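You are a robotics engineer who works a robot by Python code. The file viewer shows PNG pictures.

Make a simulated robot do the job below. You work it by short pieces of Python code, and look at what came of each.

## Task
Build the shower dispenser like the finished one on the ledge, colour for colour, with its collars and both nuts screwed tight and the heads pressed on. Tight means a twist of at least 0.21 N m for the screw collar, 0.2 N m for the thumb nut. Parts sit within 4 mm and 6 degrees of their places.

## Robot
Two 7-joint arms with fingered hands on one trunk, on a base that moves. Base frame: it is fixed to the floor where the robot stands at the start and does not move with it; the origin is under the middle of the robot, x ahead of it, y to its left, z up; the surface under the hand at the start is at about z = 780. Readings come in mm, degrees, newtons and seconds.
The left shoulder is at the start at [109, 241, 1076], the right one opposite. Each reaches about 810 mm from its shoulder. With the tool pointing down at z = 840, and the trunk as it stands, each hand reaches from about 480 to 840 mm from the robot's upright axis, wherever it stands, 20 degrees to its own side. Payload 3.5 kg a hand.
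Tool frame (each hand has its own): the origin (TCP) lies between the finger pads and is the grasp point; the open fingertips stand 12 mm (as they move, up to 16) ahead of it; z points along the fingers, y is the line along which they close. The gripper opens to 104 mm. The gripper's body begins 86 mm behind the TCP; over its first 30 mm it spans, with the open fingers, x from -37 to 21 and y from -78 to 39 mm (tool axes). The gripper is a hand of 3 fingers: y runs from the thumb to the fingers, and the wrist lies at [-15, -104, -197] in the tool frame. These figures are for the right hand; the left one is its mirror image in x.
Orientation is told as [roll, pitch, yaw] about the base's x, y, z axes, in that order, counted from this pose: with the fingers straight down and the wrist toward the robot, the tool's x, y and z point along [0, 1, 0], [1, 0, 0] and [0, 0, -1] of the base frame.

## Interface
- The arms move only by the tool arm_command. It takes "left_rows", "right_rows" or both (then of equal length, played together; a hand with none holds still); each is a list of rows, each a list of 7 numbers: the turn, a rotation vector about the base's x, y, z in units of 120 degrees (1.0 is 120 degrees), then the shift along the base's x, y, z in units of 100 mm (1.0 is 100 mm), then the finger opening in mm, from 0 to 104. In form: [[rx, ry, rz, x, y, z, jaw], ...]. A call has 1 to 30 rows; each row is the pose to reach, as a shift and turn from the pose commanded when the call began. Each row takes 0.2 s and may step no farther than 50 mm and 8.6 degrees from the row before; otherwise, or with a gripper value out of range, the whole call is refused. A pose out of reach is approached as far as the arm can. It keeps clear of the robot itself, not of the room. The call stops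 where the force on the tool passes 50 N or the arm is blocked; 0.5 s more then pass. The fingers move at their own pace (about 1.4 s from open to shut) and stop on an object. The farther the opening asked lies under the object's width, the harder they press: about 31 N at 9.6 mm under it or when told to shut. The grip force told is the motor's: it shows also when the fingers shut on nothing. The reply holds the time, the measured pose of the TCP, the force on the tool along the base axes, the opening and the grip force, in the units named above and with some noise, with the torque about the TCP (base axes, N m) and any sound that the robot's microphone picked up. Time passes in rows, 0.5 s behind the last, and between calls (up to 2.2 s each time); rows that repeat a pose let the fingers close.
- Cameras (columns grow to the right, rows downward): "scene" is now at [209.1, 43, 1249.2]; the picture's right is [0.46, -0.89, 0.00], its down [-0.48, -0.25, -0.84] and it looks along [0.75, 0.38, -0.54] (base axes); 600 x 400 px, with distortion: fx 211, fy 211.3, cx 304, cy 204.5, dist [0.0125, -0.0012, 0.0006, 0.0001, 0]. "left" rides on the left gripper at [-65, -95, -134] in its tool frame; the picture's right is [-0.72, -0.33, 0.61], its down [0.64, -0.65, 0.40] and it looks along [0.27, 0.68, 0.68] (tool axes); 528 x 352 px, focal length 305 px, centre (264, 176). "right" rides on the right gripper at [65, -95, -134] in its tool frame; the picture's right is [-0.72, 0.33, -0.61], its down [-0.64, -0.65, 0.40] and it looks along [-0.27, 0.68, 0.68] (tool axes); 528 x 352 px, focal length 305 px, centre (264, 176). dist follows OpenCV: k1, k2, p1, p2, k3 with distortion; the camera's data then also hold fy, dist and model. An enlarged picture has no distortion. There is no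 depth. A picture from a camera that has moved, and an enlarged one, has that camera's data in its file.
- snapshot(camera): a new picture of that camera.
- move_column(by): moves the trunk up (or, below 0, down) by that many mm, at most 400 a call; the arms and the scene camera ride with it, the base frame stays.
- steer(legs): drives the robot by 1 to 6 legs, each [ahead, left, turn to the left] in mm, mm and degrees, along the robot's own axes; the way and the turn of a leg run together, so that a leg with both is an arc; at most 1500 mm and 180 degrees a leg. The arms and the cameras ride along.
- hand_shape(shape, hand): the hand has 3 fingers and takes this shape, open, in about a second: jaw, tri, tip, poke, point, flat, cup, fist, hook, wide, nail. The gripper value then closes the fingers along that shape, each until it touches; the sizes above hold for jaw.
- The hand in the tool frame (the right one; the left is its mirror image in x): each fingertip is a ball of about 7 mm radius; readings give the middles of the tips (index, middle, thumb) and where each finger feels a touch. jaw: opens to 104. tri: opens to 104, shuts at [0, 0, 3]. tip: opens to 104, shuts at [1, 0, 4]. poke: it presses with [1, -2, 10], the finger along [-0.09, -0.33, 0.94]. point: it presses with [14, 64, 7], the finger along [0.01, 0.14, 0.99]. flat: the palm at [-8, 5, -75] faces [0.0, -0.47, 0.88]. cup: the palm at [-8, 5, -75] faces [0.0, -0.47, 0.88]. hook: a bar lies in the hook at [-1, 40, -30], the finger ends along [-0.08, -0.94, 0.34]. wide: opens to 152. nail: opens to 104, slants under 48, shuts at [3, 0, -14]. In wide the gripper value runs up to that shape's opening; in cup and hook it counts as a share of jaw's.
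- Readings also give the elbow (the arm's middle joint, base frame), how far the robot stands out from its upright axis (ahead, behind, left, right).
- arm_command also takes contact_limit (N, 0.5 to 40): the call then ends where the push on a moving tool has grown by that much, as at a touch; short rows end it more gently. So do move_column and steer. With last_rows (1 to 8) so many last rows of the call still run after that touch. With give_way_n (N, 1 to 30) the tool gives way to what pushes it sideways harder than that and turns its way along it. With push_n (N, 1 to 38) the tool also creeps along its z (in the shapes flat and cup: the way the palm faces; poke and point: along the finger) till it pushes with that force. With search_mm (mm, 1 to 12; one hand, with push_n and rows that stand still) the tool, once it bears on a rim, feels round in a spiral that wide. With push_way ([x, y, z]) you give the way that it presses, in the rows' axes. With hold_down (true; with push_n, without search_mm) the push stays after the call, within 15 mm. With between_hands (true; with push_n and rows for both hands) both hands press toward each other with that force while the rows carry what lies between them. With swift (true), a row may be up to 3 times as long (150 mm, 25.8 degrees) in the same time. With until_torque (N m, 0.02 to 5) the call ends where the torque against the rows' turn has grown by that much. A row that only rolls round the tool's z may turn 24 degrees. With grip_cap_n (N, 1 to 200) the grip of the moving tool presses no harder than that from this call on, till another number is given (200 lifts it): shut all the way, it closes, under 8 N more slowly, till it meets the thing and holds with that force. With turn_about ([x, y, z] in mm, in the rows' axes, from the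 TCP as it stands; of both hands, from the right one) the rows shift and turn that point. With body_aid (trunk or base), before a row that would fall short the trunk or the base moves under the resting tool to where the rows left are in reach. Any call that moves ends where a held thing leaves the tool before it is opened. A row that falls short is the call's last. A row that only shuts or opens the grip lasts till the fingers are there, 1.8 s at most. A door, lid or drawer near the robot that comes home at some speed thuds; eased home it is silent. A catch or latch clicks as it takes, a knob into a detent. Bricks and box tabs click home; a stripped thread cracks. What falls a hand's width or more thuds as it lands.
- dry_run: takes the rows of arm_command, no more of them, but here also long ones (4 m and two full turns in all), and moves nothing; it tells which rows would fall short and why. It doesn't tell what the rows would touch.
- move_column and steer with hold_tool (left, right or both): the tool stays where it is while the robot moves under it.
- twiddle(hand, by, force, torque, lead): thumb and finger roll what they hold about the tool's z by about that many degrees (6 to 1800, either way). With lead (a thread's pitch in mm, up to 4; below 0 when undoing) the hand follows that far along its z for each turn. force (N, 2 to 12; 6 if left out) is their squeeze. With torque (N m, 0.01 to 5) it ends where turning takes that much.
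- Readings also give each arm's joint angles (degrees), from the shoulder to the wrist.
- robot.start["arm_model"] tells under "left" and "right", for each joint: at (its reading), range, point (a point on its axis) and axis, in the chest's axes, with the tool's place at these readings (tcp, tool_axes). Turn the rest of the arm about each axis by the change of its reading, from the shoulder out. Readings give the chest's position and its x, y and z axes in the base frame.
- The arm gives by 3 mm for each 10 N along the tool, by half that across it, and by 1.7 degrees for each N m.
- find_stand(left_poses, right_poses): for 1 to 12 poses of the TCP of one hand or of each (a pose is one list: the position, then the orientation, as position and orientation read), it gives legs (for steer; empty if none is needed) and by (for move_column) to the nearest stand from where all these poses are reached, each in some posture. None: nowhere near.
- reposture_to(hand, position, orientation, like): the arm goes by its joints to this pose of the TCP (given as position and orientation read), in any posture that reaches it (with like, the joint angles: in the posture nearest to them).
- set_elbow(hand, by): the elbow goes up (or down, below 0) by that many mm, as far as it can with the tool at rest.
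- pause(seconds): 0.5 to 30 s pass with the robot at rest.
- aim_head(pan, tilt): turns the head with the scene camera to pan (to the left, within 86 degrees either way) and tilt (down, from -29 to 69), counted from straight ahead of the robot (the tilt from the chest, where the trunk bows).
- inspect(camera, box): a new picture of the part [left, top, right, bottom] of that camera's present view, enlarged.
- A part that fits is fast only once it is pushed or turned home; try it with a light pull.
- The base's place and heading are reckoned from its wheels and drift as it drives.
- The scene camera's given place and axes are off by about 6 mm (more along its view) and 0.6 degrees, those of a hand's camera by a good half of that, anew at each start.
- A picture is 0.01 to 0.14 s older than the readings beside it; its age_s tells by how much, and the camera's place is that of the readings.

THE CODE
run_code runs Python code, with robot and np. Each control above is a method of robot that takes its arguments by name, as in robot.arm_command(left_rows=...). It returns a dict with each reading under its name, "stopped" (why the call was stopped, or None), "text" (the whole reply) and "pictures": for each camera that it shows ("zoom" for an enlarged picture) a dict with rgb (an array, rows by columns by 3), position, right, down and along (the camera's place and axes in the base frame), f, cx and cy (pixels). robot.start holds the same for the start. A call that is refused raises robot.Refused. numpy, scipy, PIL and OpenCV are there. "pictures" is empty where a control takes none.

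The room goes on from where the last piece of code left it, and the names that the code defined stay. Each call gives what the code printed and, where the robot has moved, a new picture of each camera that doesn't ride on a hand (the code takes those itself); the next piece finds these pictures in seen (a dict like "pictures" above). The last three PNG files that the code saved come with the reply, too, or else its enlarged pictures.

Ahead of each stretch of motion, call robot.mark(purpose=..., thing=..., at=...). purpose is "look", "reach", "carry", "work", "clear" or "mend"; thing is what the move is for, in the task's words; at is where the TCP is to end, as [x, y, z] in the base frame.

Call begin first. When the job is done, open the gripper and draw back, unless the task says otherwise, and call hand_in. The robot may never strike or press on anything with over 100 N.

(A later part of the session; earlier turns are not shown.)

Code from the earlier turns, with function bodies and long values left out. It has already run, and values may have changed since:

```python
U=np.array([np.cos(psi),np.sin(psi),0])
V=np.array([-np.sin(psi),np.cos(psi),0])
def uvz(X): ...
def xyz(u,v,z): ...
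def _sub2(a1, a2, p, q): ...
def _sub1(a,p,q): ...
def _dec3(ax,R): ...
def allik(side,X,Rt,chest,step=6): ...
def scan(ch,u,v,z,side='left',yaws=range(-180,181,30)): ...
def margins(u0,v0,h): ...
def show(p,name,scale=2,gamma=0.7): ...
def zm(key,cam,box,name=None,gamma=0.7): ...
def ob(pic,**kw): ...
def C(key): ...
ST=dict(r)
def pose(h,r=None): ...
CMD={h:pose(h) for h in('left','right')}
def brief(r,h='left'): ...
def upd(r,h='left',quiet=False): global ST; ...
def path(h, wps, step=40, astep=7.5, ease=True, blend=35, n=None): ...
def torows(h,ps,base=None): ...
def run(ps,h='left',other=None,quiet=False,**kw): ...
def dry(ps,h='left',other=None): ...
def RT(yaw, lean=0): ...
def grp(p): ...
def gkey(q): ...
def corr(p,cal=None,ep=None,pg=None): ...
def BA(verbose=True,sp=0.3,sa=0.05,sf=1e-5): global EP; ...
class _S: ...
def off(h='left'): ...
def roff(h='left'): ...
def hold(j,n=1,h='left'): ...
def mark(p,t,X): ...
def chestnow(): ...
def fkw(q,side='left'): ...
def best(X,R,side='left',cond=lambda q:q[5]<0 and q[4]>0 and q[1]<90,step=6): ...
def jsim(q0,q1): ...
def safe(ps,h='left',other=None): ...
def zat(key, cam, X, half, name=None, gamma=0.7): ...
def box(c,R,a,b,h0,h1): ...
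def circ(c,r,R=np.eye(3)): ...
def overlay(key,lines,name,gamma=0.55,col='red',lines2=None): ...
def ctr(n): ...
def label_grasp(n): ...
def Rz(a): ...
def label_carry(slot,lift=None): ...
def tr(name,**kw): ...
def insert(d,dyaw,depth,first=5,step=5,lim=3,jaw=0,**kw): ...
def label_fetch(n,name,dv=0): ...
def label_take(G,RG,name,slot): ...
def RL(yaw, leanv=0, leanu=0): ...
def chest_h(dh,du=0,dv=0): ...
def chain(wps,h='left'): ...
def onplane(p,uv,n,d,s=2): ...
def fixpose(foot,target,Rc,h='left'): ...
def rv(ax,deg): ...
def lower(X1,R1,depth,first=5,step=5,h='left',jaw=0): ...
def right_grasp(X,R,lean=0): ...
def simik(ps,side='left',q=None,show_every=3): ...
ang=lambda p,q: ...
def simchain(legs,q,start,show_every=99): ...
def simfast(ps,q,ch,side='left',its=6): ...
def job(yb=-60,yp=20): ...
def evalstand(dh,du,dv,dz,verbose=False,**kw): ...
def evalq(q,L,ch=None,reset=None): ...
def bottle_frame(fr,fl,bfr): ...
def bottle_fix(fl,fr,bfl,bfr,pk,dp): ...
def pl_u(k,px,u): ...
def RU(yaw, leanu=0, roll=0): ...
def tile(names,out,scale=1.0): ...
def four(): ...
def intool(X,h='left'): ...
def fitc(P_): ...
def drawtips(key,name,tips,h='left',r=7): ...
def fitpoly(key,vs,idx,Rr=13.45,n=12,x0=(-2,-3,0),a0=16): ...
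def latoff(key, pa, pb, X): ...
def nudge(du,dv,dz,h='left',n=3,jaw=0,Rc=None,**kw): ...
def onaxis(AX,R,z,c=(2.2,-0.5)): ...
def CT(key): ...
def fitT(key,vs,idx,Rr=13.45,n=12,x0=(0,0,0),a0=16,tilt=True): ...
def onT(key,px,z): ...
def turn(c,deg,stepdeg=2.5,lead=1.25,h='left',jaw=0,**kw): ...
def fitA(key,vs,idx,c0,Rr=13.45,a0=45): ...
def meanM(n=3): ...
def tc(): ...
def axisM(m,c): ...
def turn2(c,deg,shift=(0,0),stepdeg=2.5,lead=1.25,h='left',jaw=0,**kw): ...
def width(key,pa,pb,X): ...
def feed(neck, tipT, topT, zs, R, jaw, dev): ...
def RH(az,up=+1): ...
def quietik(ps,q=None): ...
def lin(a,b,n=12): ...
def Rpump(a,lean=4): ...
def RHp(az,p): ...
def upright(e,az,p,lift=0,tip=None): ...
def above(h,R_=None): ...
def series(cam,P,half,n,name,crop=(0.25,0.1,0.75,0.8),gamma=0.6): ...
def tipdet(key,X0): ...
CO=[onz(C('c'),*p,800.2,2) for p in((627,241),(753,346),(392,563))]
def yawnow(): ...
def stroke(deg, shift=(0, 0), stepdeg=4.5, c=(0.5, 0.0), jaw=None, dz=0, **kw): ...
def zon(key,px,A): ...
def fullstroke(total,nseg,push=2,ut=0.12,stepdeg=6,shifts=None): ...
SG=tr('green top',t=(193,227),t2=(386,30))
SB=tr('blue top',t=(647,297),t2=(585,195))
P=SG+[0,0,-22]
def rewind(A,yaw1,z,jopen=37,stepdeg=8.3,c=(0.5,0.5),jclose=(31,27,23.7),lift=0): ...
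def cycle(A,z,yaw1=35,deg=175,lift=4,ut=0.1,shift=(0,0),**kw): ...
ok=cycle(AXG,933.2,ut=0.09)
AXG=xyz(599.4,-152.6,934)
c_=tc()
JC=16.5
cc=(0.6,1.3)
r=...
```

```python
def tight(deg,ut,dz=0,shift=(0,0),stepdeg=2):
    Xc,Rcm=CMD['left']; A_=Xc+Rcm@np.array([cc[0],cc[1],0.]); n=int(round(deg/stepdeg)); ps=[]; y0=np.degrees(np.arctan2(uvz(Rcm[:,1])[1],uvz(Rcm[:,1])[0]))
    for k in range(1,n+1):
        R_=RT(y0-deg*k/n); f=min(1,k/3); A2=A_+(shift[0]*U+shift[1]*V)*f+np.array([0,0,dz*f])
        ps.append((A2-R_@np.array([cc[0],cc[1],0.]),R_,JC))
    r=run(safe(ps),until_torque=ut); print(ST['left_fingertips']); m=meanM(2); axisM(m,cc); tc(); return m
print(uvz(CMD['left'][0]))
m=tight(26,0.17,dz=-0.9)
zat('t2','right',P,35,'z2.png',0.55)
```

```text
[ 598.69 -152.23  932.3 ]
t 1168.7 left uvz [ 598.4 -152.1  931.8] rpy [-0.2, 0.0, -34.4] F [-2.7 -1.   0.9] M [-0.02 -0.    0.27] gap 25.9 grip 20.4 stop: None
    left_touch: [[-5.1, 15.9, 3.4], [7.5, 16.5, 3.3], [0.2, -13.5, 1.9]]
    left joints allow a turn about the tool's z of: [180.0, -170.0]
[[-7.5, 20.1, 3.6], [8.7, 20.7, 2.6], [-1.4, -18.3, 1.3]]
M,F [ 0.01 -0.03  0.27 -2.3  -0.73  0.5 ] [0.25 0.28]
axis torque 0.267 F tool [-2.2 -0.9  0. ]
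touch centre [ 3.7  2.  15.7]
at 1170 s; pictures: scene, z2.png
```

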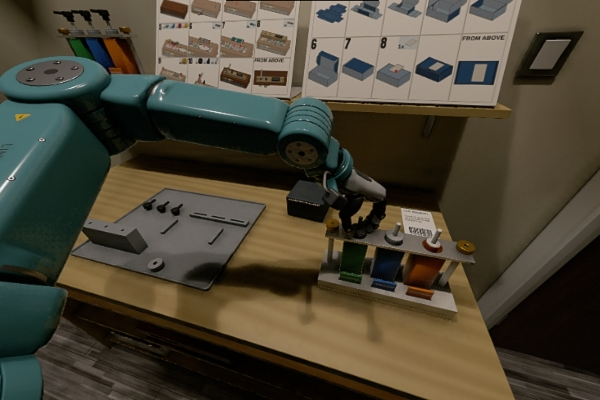

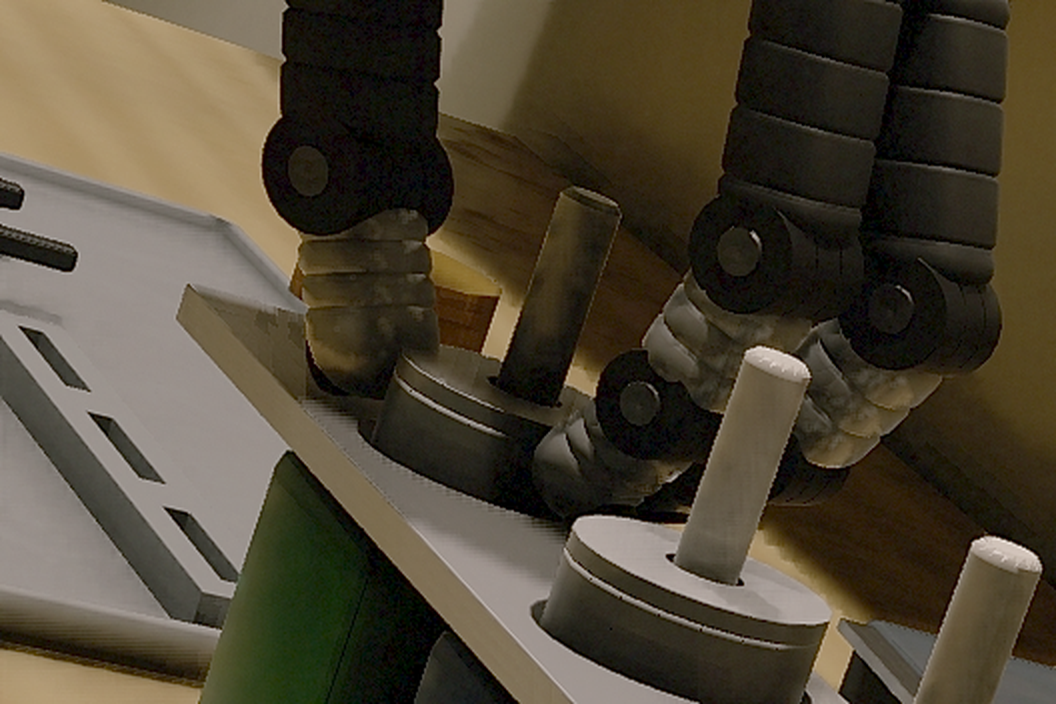

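```python
m=tight(6,0.1,dz=-0.2,shift=(-0.6,-0.2))
zat('t2','right',P,35,'z2.png',0.55)
```

```text
t 1173.2 left uvz [ 599.  -151.8  931.7] rpy [0.0, 0.0, -40.7] F [1.2 1.1 2. ] M [0.   0.04 0.07] gap 25.9 grip 20.0 stop: None
    left_touch: [[-6.5, 16.9, 4.1], [6.9, 15.9, 3.1], [1.2, -12.6, 2.0]]
    left joints allow a turn about the tool's z of: [170.0, -180.0]
[[-9.8, 21.2, 3.3], [8.7, 20.7, 2.6], [2.1, -17.6, 2.2]]
M,F [-0.05 -0.03  0.08  0.35  0.31  2.55] [0.09 0.07]
axis torque 0.079 F tool [ 0.5 -0.1  0. ]
touch centre [-0.7  2.7 15.2]
at 1175 s; pictures: scene, z2.png
```

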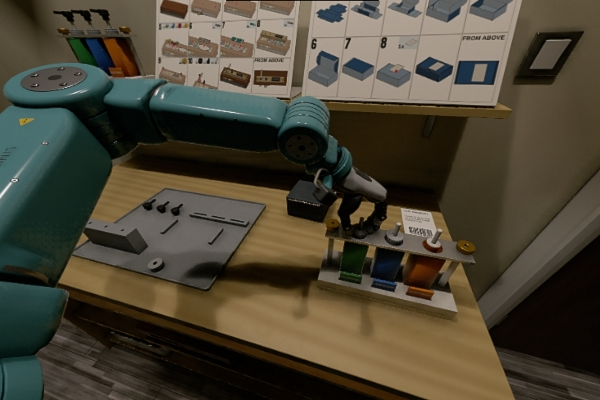

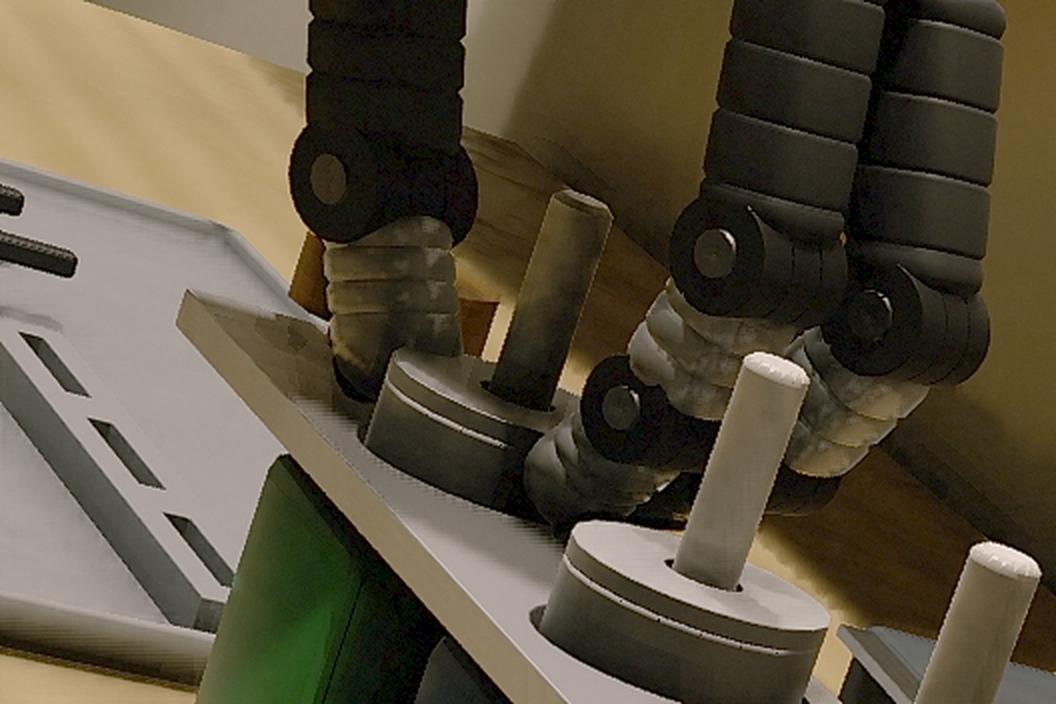

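```python
print(ST['text'][-900:])
m=tight(16,0.22,dz=0.2,shift=(0.2,0.1))
zat('t2','right',P,35,'z2.png',0.55); zat('t','scene',P,35,'z1.png',0.55); zat('t3','left',P,35,'z3.png',0.55)
```

```text
.8, -18.1, 2.4]]
left_touch: [[-6.1, 16.8, 3.5], [7.7, 15.3, 2.5], [-0.3, -12.5, 2.1]]
left_joint angles: [131.7, 44.8, -108.4, 113.8, 89.7, -49.9, 29.4]
left_elbow: [400.3, 335.3, 1152.2]
right_position: [668.6, -396.3, 977.6]
right_orientation: [22.7, -32.9, 55.5]
right_force: [-0.2, 0.2, 0.6]
right_mean force: [-0.24, 0.0, 0.23]
right_moment: [0.01, 0.04, -0.01]
right_finger_gap: 95.3
right_gripper_force: 0.1
right_shape: jaw
right_fingertips: [[6.2, 58.0, 3.4], [-11.1, 59.5, 3.6], [-0.5, -58.9, 2.4]]
right_joint angles: [77.3, 62.1, -43.7, 73.4, 138.4, -75.4, -48.4]
right_elbow: [366.4, -595.5, 1000.5]
trunk travel left (down, up): [-157.0, 597.0]
robot x, y, heading: [83.8, -108.1, 1.9]
stands out: [629.0, 240.0, 502.0, 577.0]
chest position: [180.0, -105.0, 1063.5]
chest axes: [[0.9629, 0.0329, -0.2679], [-0.0342, 0.9994, 0.0], [0.2677, 0.0092, 0.9634]]
head pan, tilt: [29.9, 36.9]
t 1178.7 left uvz [ 600.5 -150.3  932.6] rpy [0.2, -0.1, -51.9] F [1.1 0.9 0.6] M [-0.02 -0.02  0.27] gap 25.6 grip 20.0 stop: stopped in row 7 (left hand): the torque grew by the amount asked; the commanded pose is now the measured one
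    left_touch: [[-6.8, 16.8, 3.2], [6.6, 15.3, 5.7], [-1.5, -12.8, 1.6]]
    left joints allow a turn about the tool's z of: [160.0, -190.0]
    stopped in row 7 (left hand): the torque grew by the amount asked; the commanded pose is now the measured one
[[-8.3, 21.3, 4.2], [9.4, 19.4, 3.4], [-3.2, -17.1, 2.0]]
M,F [-0.02 -0.04  0.26  1.32 -0.12  0.8 ] [0.24 0.28]
axis torque 0.259 F tool [1.2 0.6 0. ]
touch centre [-1.9  2.8 14.9]
at 1181 s; pictures: scene, z2.png, z1.png, z3.png
```

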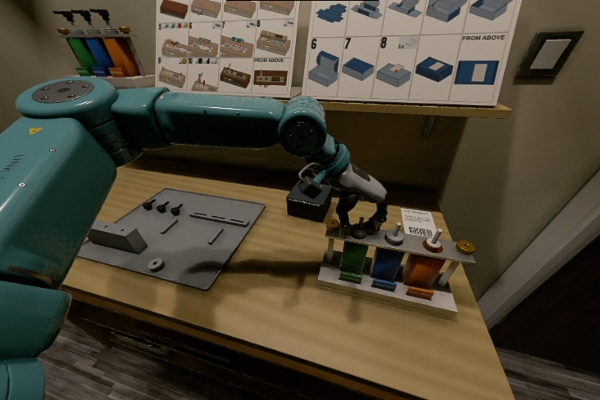

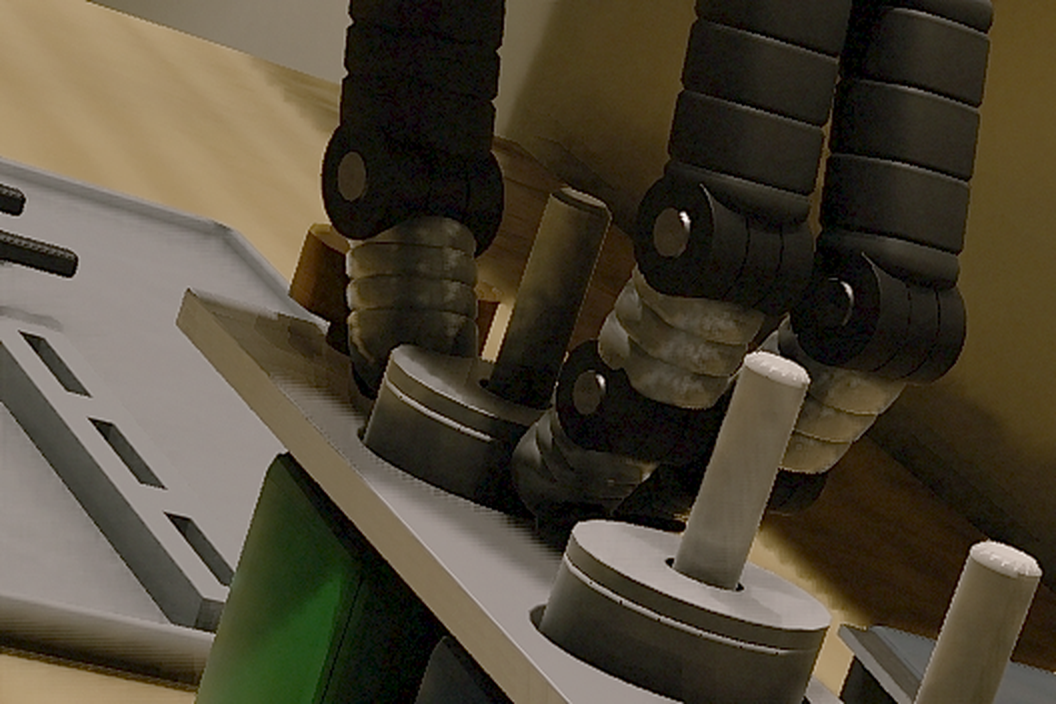

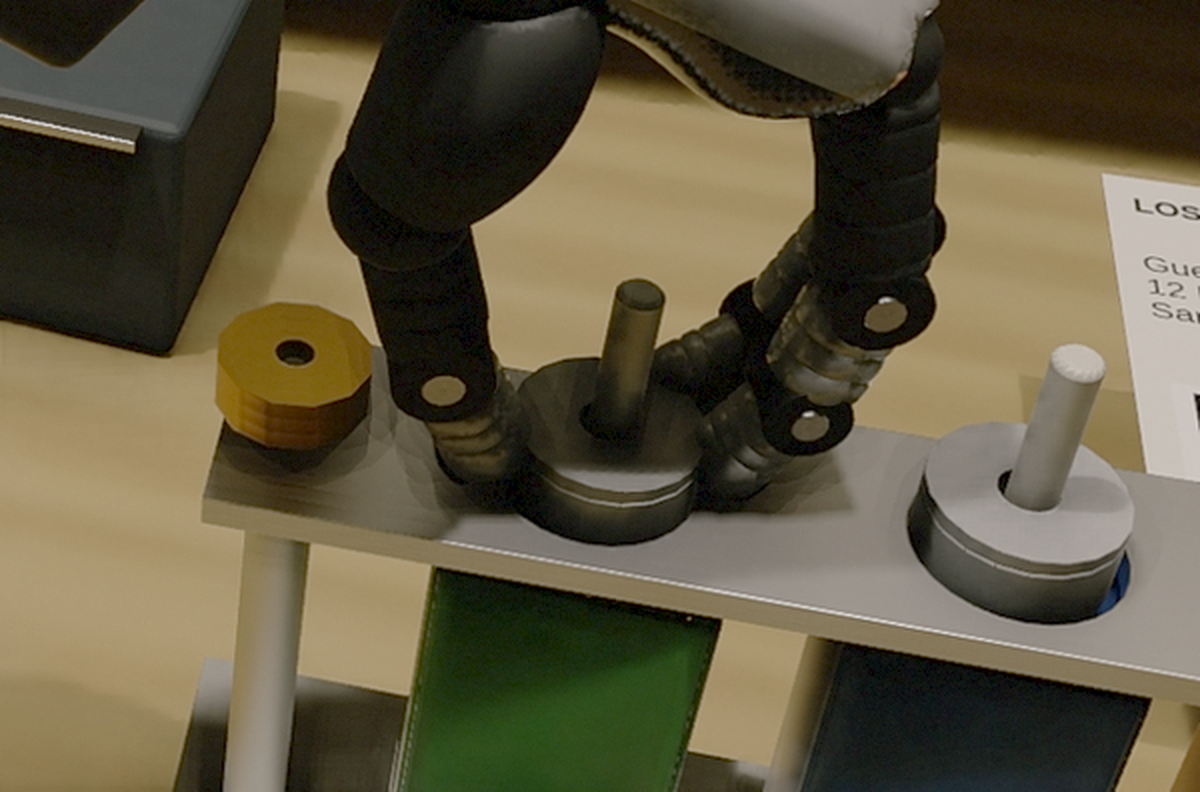

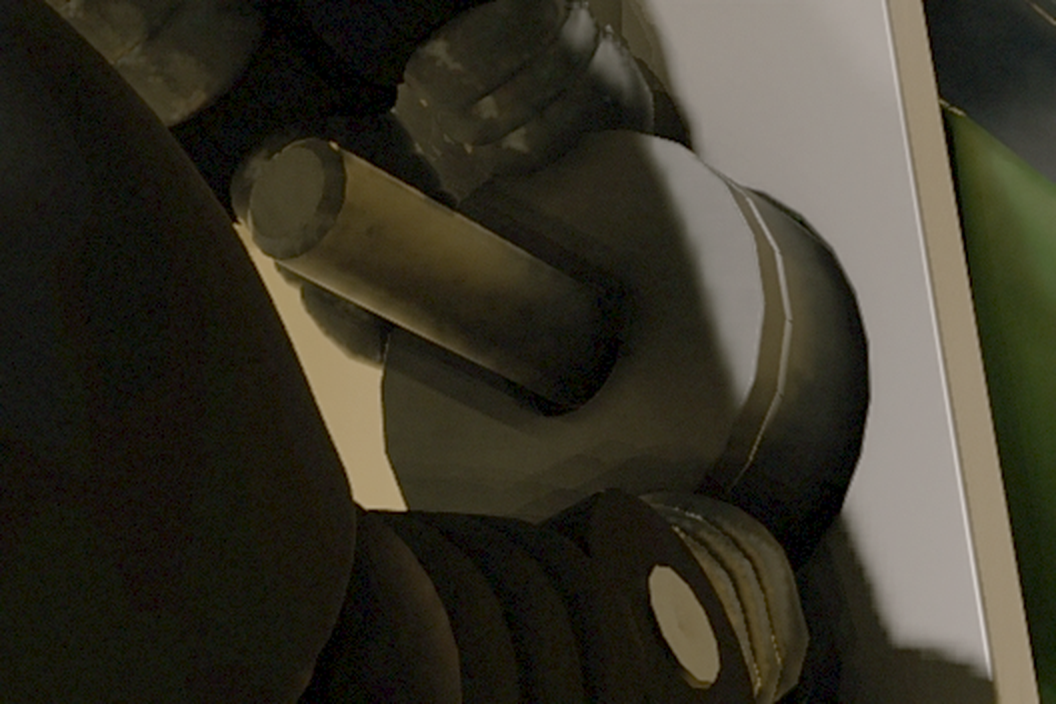

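```python
X0,R0=CMD['left']
mark('clear','screw collar',X0+[0,0,50])
r=run(safe([(X0,R0,27),(X0,R0,34),(X0+[0,0,5],R0,34),(X0+[0,0,18],R0,37),(X0+[0,0,36],R0,37),(X0+[0,0,50],R0,40)]),grip_cap_n=12)
RC3=RT(-70)
X1=onaxis(CO[2],RC3,799,(0.4,0.6))
wps=[(xyz(580,-60,990),RT(-69),44),(xyz(498,260,900),RC3,44),(X1+[0,0,45],RC3,44),(X1+[0,0,25],RC3,44)]
ps=path('left',wps,step=42,astep=8,blend=30); print(len(ps)); simik(ps+[(X1,RC3,44)],show_every=30); safe(ps+[(X1,RC3,44)])
mark('reach','screw collar',X1)
r=run(safe(ps)); print(ST['left_fingertips'])
zat('t','scene',SB+[0,0,-22],45,'z1.png',0.55); zat('t2','right',SB+[0,0,-22],45,'z2.png',0.55); zat('t3','left',CO[2],40,'z3.png')
```

```text
t 1183.5 left uvz [ 600.3 -150.7  981.7] rpy [0.2, -0.1, -52.1] F [-0.2 -0.6 -0.6] M [ 0.02 -0.01  0.03] gap 38.3 grip 0.0 stop: None
    left joints allow a turn about the tool's z of: [120.0, -190.0]
15
0 [ 132.   48. -100.  108.  106.  -57.    6.] elbow [ 468.  226. 1152.] wrist [ 572.  -32. 1181.] err 0
15 [ 132.  118. -114.   99.  113.  -81.  -75.] elbow [193. 372. 994.] wrist [470. 412. 996.] err 0
t 1187.2 left uvz [491.1 310.2 824.2] rpy [0.0, -0.2, -54.0] F [-0.1 -0.1 -0.4] M [-0.01  0.02  0.  ] gap 42.5 grip 0.1 stop: None
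    left joints allow a turn about the tool's z of: [90.0, -180.0]
[[-9.1, 28.8, 4.5], [9.0, 28.9, 4.3], [-0.2, -29.4, 2.4]]
at 1189 s; pictures: scene, z1.png, z2.png, z3.png
```

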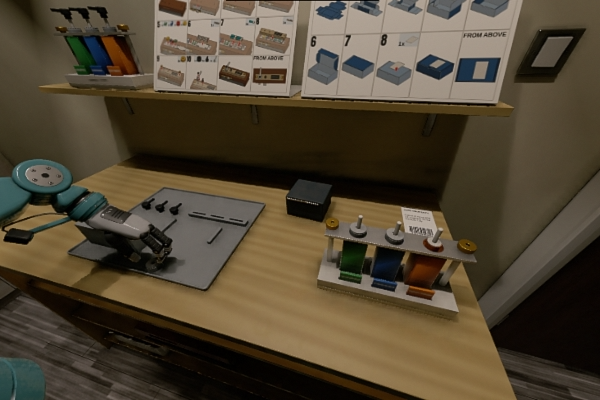

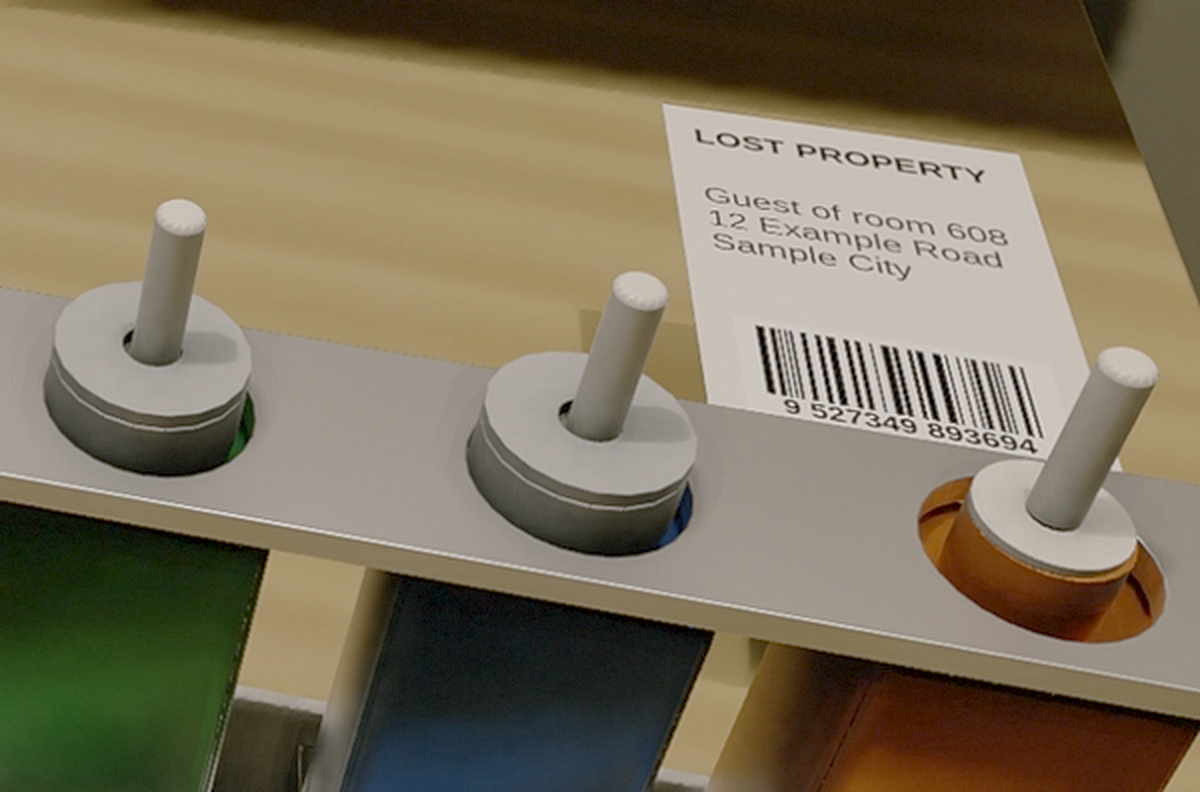

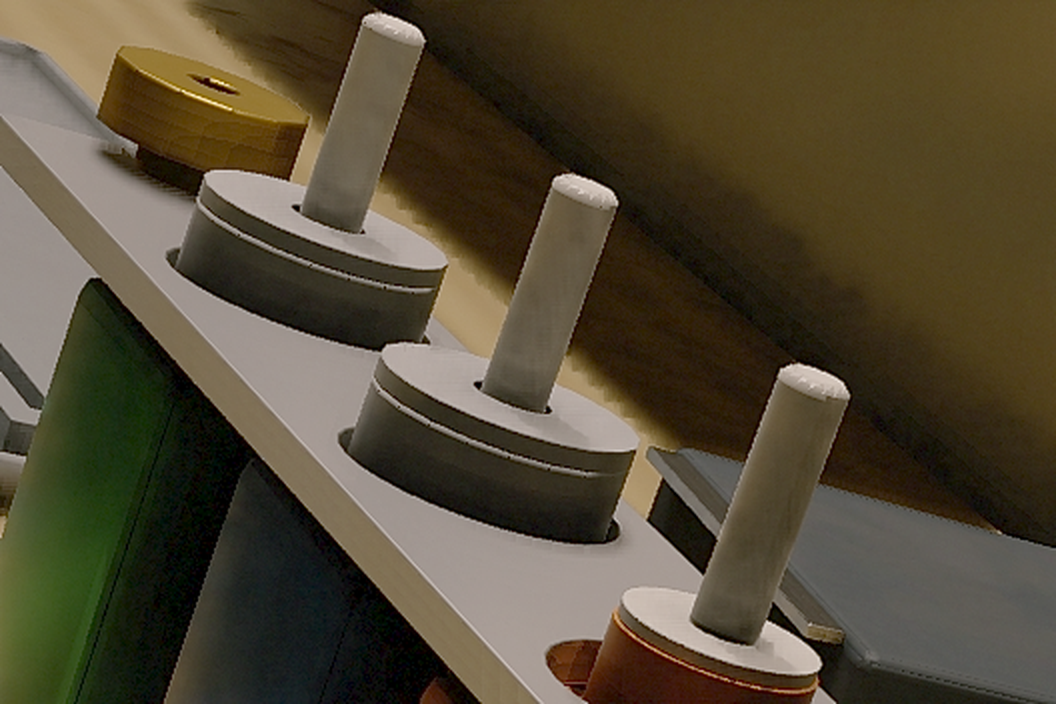

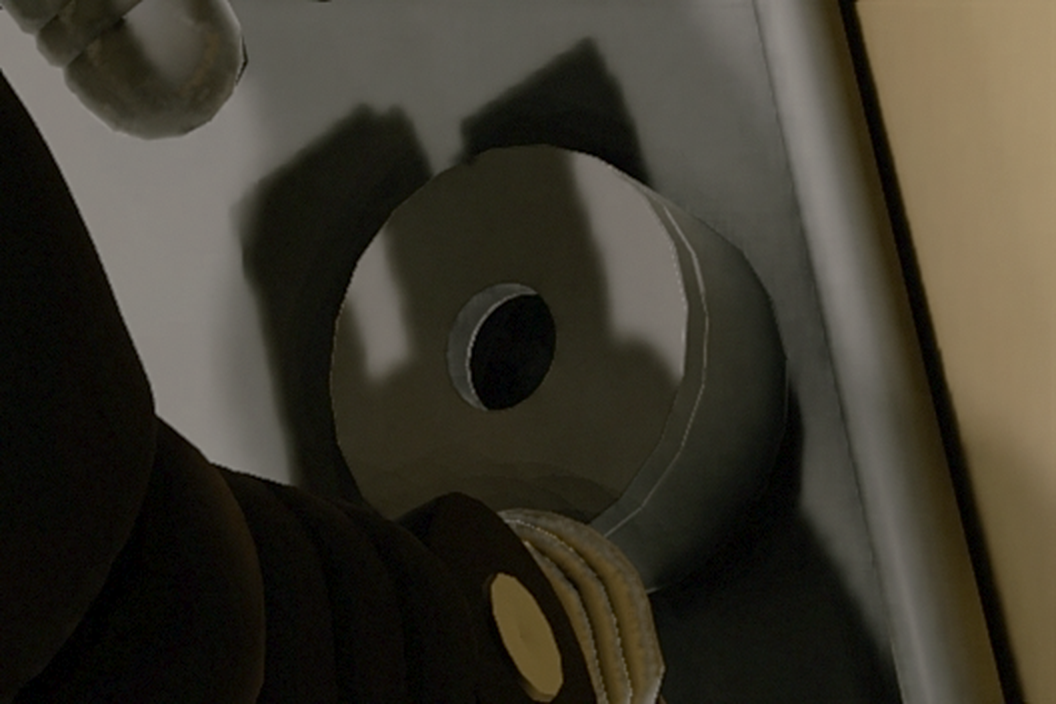

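```python
SG=tr('green top',t=(180,217),t2=(394,28)); SO=tr('orange top',t=(1128,367),t2=(813,381)); SB=tr('blue top',t=(640,290),t2=(585,190)); print('collars',zon('t2',(328,219),SG),zon('t2',(513,397),SB))
e=onT('t3',(501,347),23.7)[:2]-np.array([0.5,-1.7]); print(e)
Xm=pose('left')[0]; X0=CMD['left'][0].copy(); print(uvz(X0-Xm))
X1=X0+RC3@np.array([e[0],e[1],0])*0.8+(Xm-X0)*0.5; X1[2]=799.0; JC=23.7
ps=[(X0+(X1-X0)*s,RC3,j) for s,j in((0.25,44),(0.6,44),(0.87,44),(1,44))]+[(X1,RC3,j) for j in(38,34,30.5,27,27,23.7,23.7)]
r=run(safe(ps),grip_cap_n=9); print(ST['left_fingertips']); c_=tc()
for yw in (10,25):
    Xe=SO.copy(); Xe[2]=978; Xl=Xe.copy(); Xl[2]=932
    ps=path('left',[(X1+[0,0,70],RC3,JC),(xyz(585,60,1005),RT(yw*0.6-25),JC),(Xe+[0,0,22],RT(yw),JC),(Xe,RT(yw),JC)],step=40)
    q,L,e_=quietik(ps+lin((Xe,RT(yw)),(Xl,RT(yw)),2)); print(yw,len(ps),e_,L[-1])
    chain([(p[0],p[1]) for p in ps[::3]]+[(Xe,RT(yw)),(Xl,RT(yw))]+[(Xl,RT(y)) for y in range(yw-20,-151,-20)])
q,L,e_=quietik([(Xl,RT(y),0) for y in range(25,-151,-5)],q)
for l in L[::5]: print('   ',l)
zat('t3','left',CO[2],35,'z3.png')
```

```text
green top [ 599.8  -152.66  958.79] [0.1, 0.1]
orange top [ 601.12 -287.85  958.95] [0.1, 0.1]
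blue top [ 600.39 -220.86  958.84] [0.1, 0.1]
collars 930.5735398064746 930.631087863665
[-0.34 -0.63]
[ 0.47 -1.54 -0.2 ]
t 1194.1 left uvz [490.8 308.5 799.2] rpy [0.0, -0.2, -54.0] F [-0.1  0.6  0.6] M [ 0.03 -0.01  0.04] gap 27.7 grip 9.1 stop: None
    left_mean force: [-0.14, -0.11, 0.0]
    left_touch: [[-6.5, 12.8, 2.9], [6.7, 16.4, 2.3], [-0.5, -15.2, 1.0]]
    right_mean force: [-0.08, 0.2, 0.2]
    left joints allow a turn about the tool's z of: [120.0, -200.0]
[[-8.4, 18.0, 4.3], [8.5, 20.1, 2.8], [-0.4, -20.1, 2.3]]
touch centre [ 4.   0.4 16.2]
10 21 0.0 22 [ 120.    3.  -92.   86.   68. -100.  105.] elbow [ 506.  -11. 1125.] wrist [ 496. -291. 1129.] err 0
every row is in reach
25 21 0.0 22 [ 119.   -3.  -92.   78.   70. -108.  115.] elbow [ 497.  -39. 1120.] wrist [ 500. -318. 1129.] err 0
every row is in reach
    0 [ 119.   -3.  -92.   78.   70. -108.  115.] elbow [ 497.  -39. 1120.] wrist [ 500. -318. 1129.] err 0
    5 [119.   6. -91.  91.  66. -95.  97.] elbow [ 511.    7. 1122.] wrist [ 497. -273. 1129.] err 0
    10 [117.  14. -89.  97.  66. -81.  74.] elbow [ 520.   49. 1114.] wrist [ 513. -230. 1129.] err 0
    15 [114.  20. -86.  97.  73. -68.  45.] elbow [ 524.   79. 1099.] wrist [ 545. -198. 1129.] err 0
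    20 [110.  21. -82.  89.  89. -63.   9.] elbow [ 526.   85. 1080.] wrist [ 589. -183. 1129.] err 0
    25 [106.  17. -76.  76. 104. -71. -28.] elbow [ 527.   62. 1064.] wrist [ 634. -188. 1129.] err 0
    30 [106.   8. -72.  56. 113. -87. -60.] elbow [ 521.   14. 1064.] wrist [ 673. -211. 1129.] err 0
    35 [ 110.  -10.  -73.   22.  114. -107.  -95.] elbow [ 487.  -72. 1086.] wrist [ 699. -249. 1129.] err 0
at 1195 s; pictures: scene, z3.png
```

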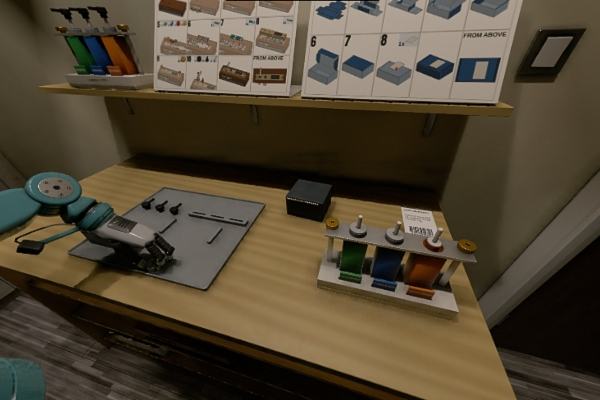

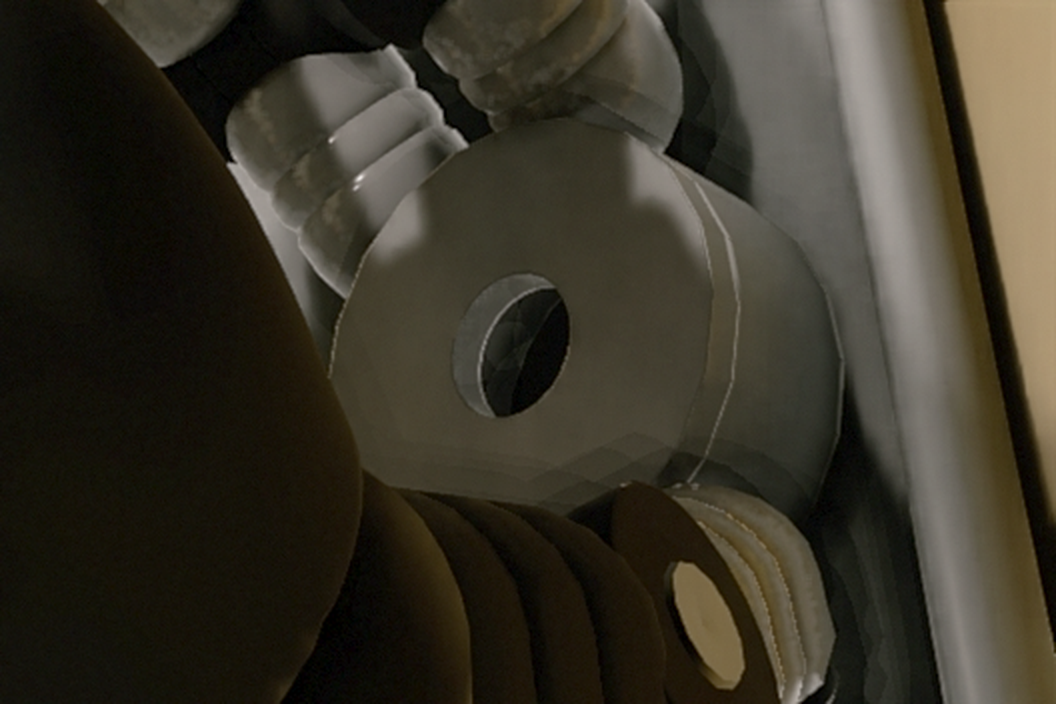

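```python
RS=RT(22)
Xe=onaxis(SO,RS,978,(0.6,0.3))+0.2*U-1.5*V
mark('carry','screw collar',onaxis(SO,RS,936,(0.6,0.3)))
ps=path('left',[(X1+[0,0,65],RC3,JC),(xyz(585,50,1005),RT(-12),JC),(Xe+[0,0,24],RS,JC),(Xe,RS,JC)],step=38,blend=30); print(len(ps))
r=run(safe(ps)); print(ST['left_fingertips'])
P=SO+[0,0,8]
zat('t','scene',P,35,'z1.png',0.55); zat('t2','right',P,35,'z2.png',0.55); zat('t3','left',P+[0,0,8],35,'z3.png',0.55)
```

```text
22
t 1200.3 left uvz [ 602.8 -289.7  977.3] rpy [0.0, -0.1, 37.9] F [0.1 0.4 0. ] M [-0.01  0.03  0.02] gap 27.5 grip 9.0 stop: None
    left_touch: [[-7.3, 14.1, 2.9], [6.0, 15.5, 2.5], [-0.5, -15.0, 1.8]]
    left joints allow a turn about the tool's z of: [160.0, -40.0]
[[-8.9, 18.4, 3.3], [8.5, 20.1, 2.8], [-0.4, -20.1, 2.3]]
at 1202 s; pictures: scene, z1.png, z2.png, z3.png
```

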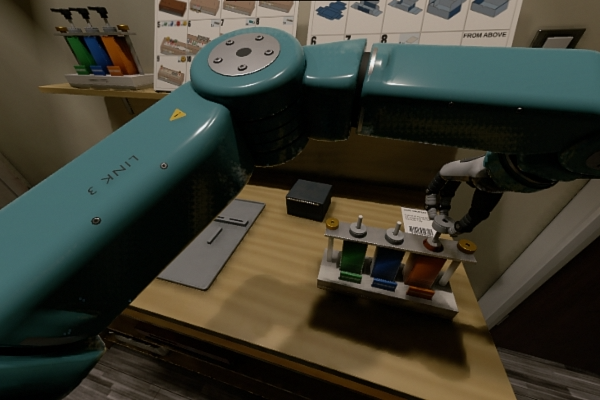

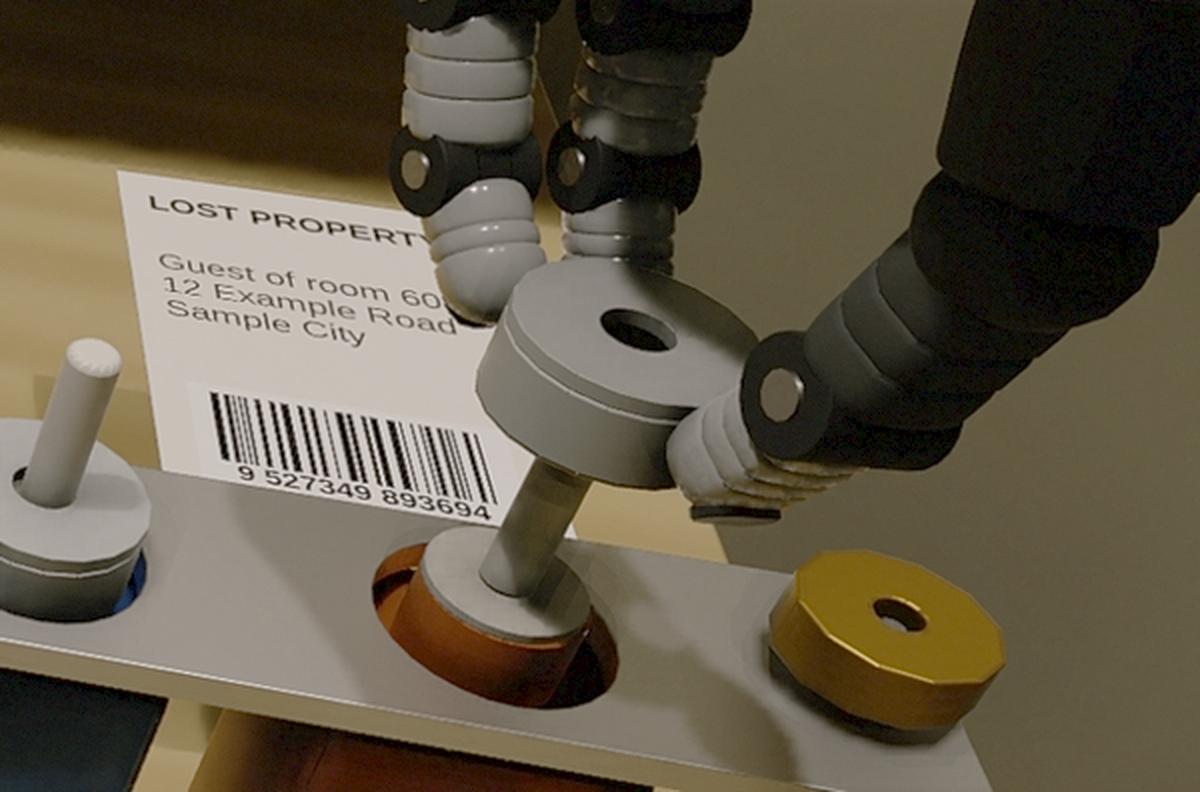

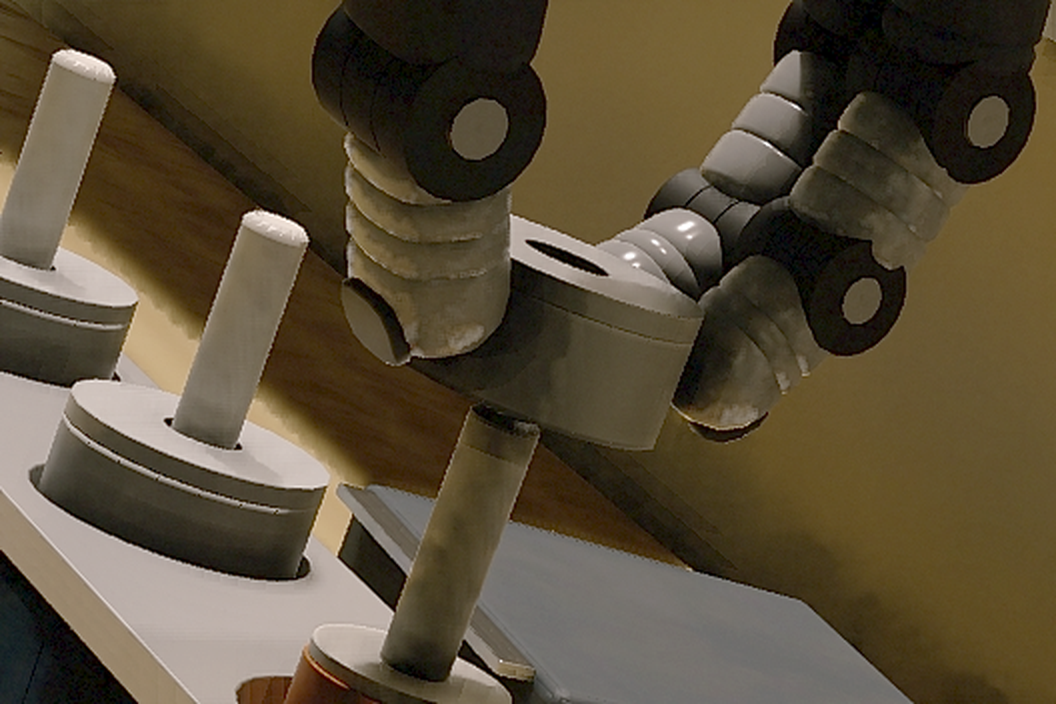

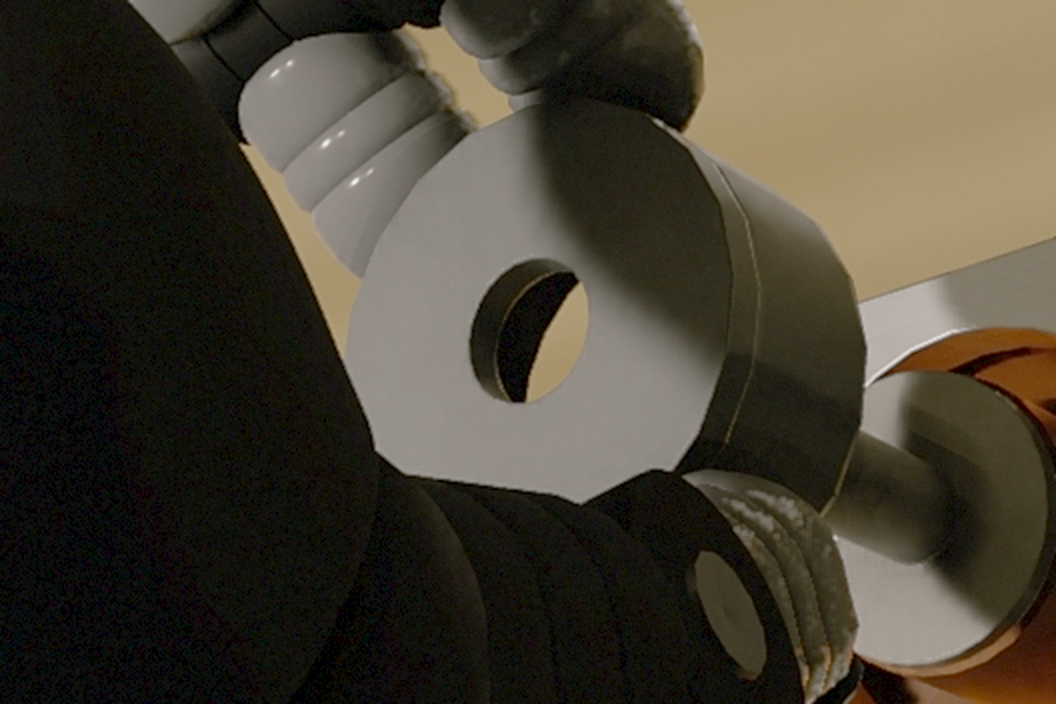

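```python
Xh=tr('hole',t=(639,330),t2=(567,257)); d=SO-Xh; print('stem top - hole',uvz(d).round(1)); d[2]=0
X0=CMD['left'][0].copy(); dev=X0-pose('left')[0]; dev[2]=0; print(uvz(dev))
d=d-0.6*dev
r=run(safe([(X0+d*s+[0,0,dz],RS,JC) for s,dz in ((0.7,-4),(1,-9),(1,-13),(1,-14.5))]))
zat('t','scene',P,35,'z1.png',0.55); zat('t2','right',P,35,'z2.png',0.55); zat('t3','left',P-[0,0,4],30,'z3.png',0.5)
```

```text
hole [ 601.38 -288.29  978.92] [0.2, 0.2]
stem top - hole [ -0.3   0.4 -20. ]
[-1.54 -0.29  0.  ]
t 1205.0 left uvz [ 601.4 -289.5  962.4] rpy [0.0, -0.1, 37.8] F [ 0.8  0.4 -0.4] M [ 0.02 -0.06 -0.02] gap 27.5 grip 9.2 stop: None
    left_touch: [[-7.1, 14.1, 3.3], [6.4, 16.4, 3.8], [0.1, -14.9, 1.7]]
    left joints allow a turn about the tool's z of: [160.0, -40.0]
at 1207 s; pictures: scene, z1.png, z2.png, z3.png
```

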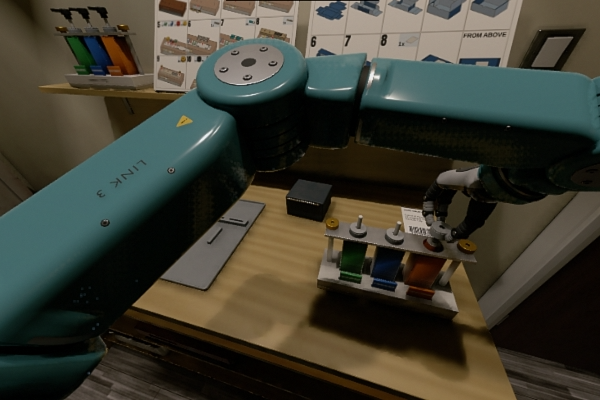

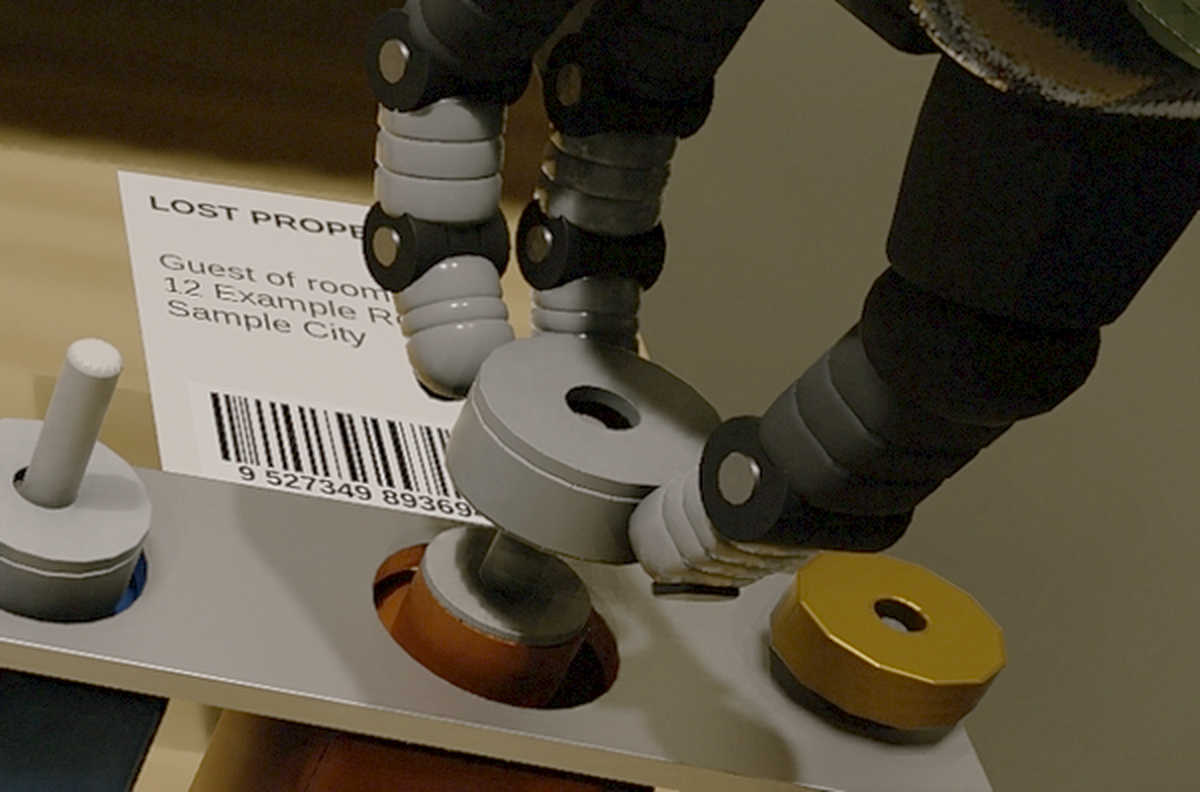

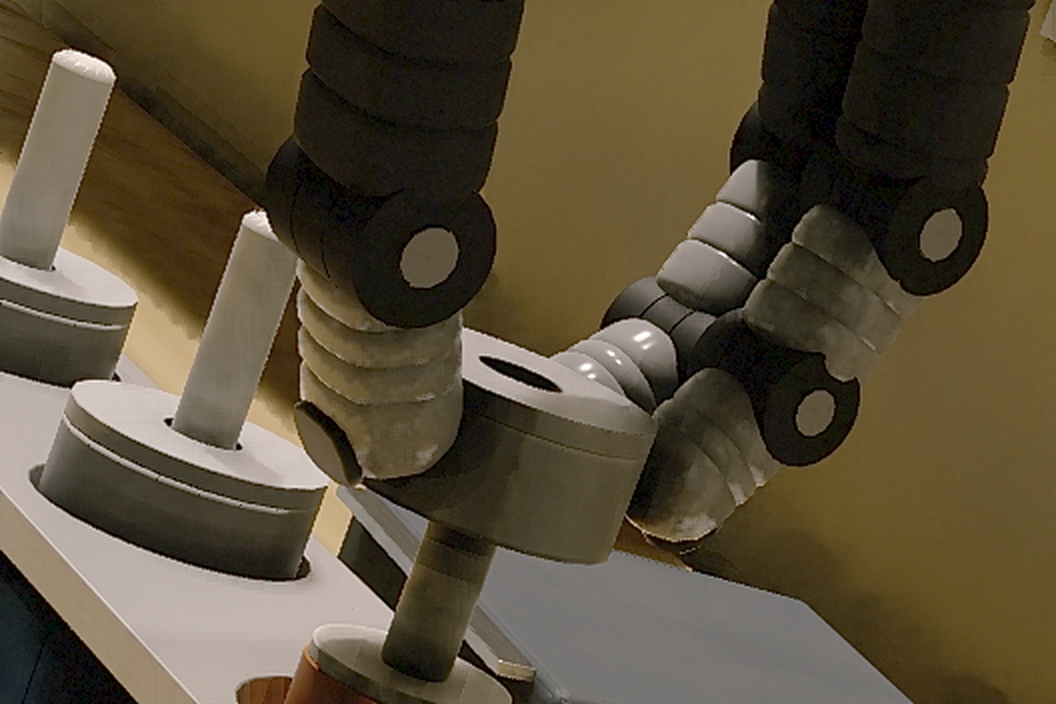

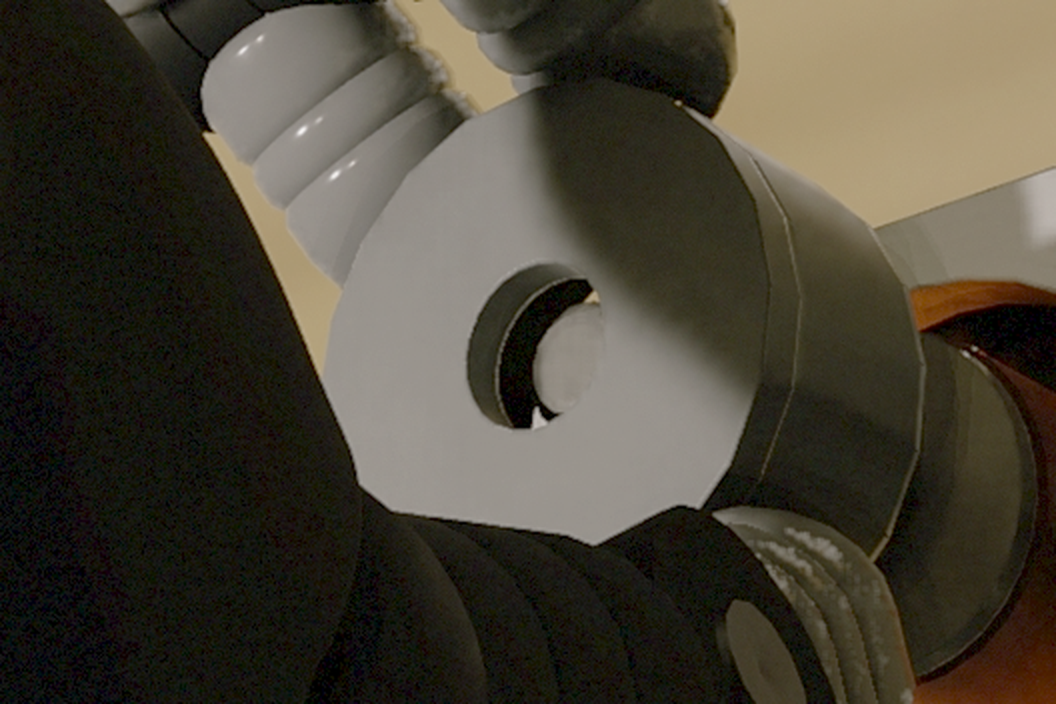

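```python
Xh=tr('hole',t=(603,407),t2=(520,373)); d=SO-Xh; print('stem top - hole',uvz(d).round(1)); d[2]=0
assert np.linalg.norm(d)<2
X0=CMD['left'][0].copy(); d=d*0.6
r=run(safe([(np.r_[(X0+d)[:2],z],RS,JC) for z in (962,959.5,957,953,949,945.5,943,940.5,938.5,936.5,935)]),contact_limit=2.2); print(ST['left_fingertips'])
P=SO+[0,0,-22]
zat('t','scene',P,35,'z1.png',0.55); zat('t2','right',P,35,'z2.png',0.55)
```

```text
hole [ 600.87 -288.38  964.7 ] [0.2, 0.2]
stem top - hole [ 0.3  0.5 -5.8]
t 1211.1 left uvz [ 601.3 -290.7  939.5] rpy [0.0, -0.2, 37.8] F [-0.4  0.9  1.9] M [-0.02  0.02  0.01] gap 27.5 grip 9.1 stop: stopped in row 10 (left hand): the force on the tool changed by as much as was asked; the commanded pose now lies on the row's line, as far along as the tool got
    left_touch: [[-7.0, 12.8, 3.4], [7.1, 16.1, 2.6], [-0.2, -15.1, 2.0]]
    left joints allow a turn about the tool's z of: [170.0, -40.0]
    stopped in row 10 (left hand): the force on the tool changed by as much as was asked; the commanded pose now lies on the row's line, as far along as the tool got
[[-8.9, 18.4, 3.3], [8.5, 20.1, 2.8], [0.0, -21.6, 2.9]]
at 1212 s; pictures: scene, z1.png, z2.png
```

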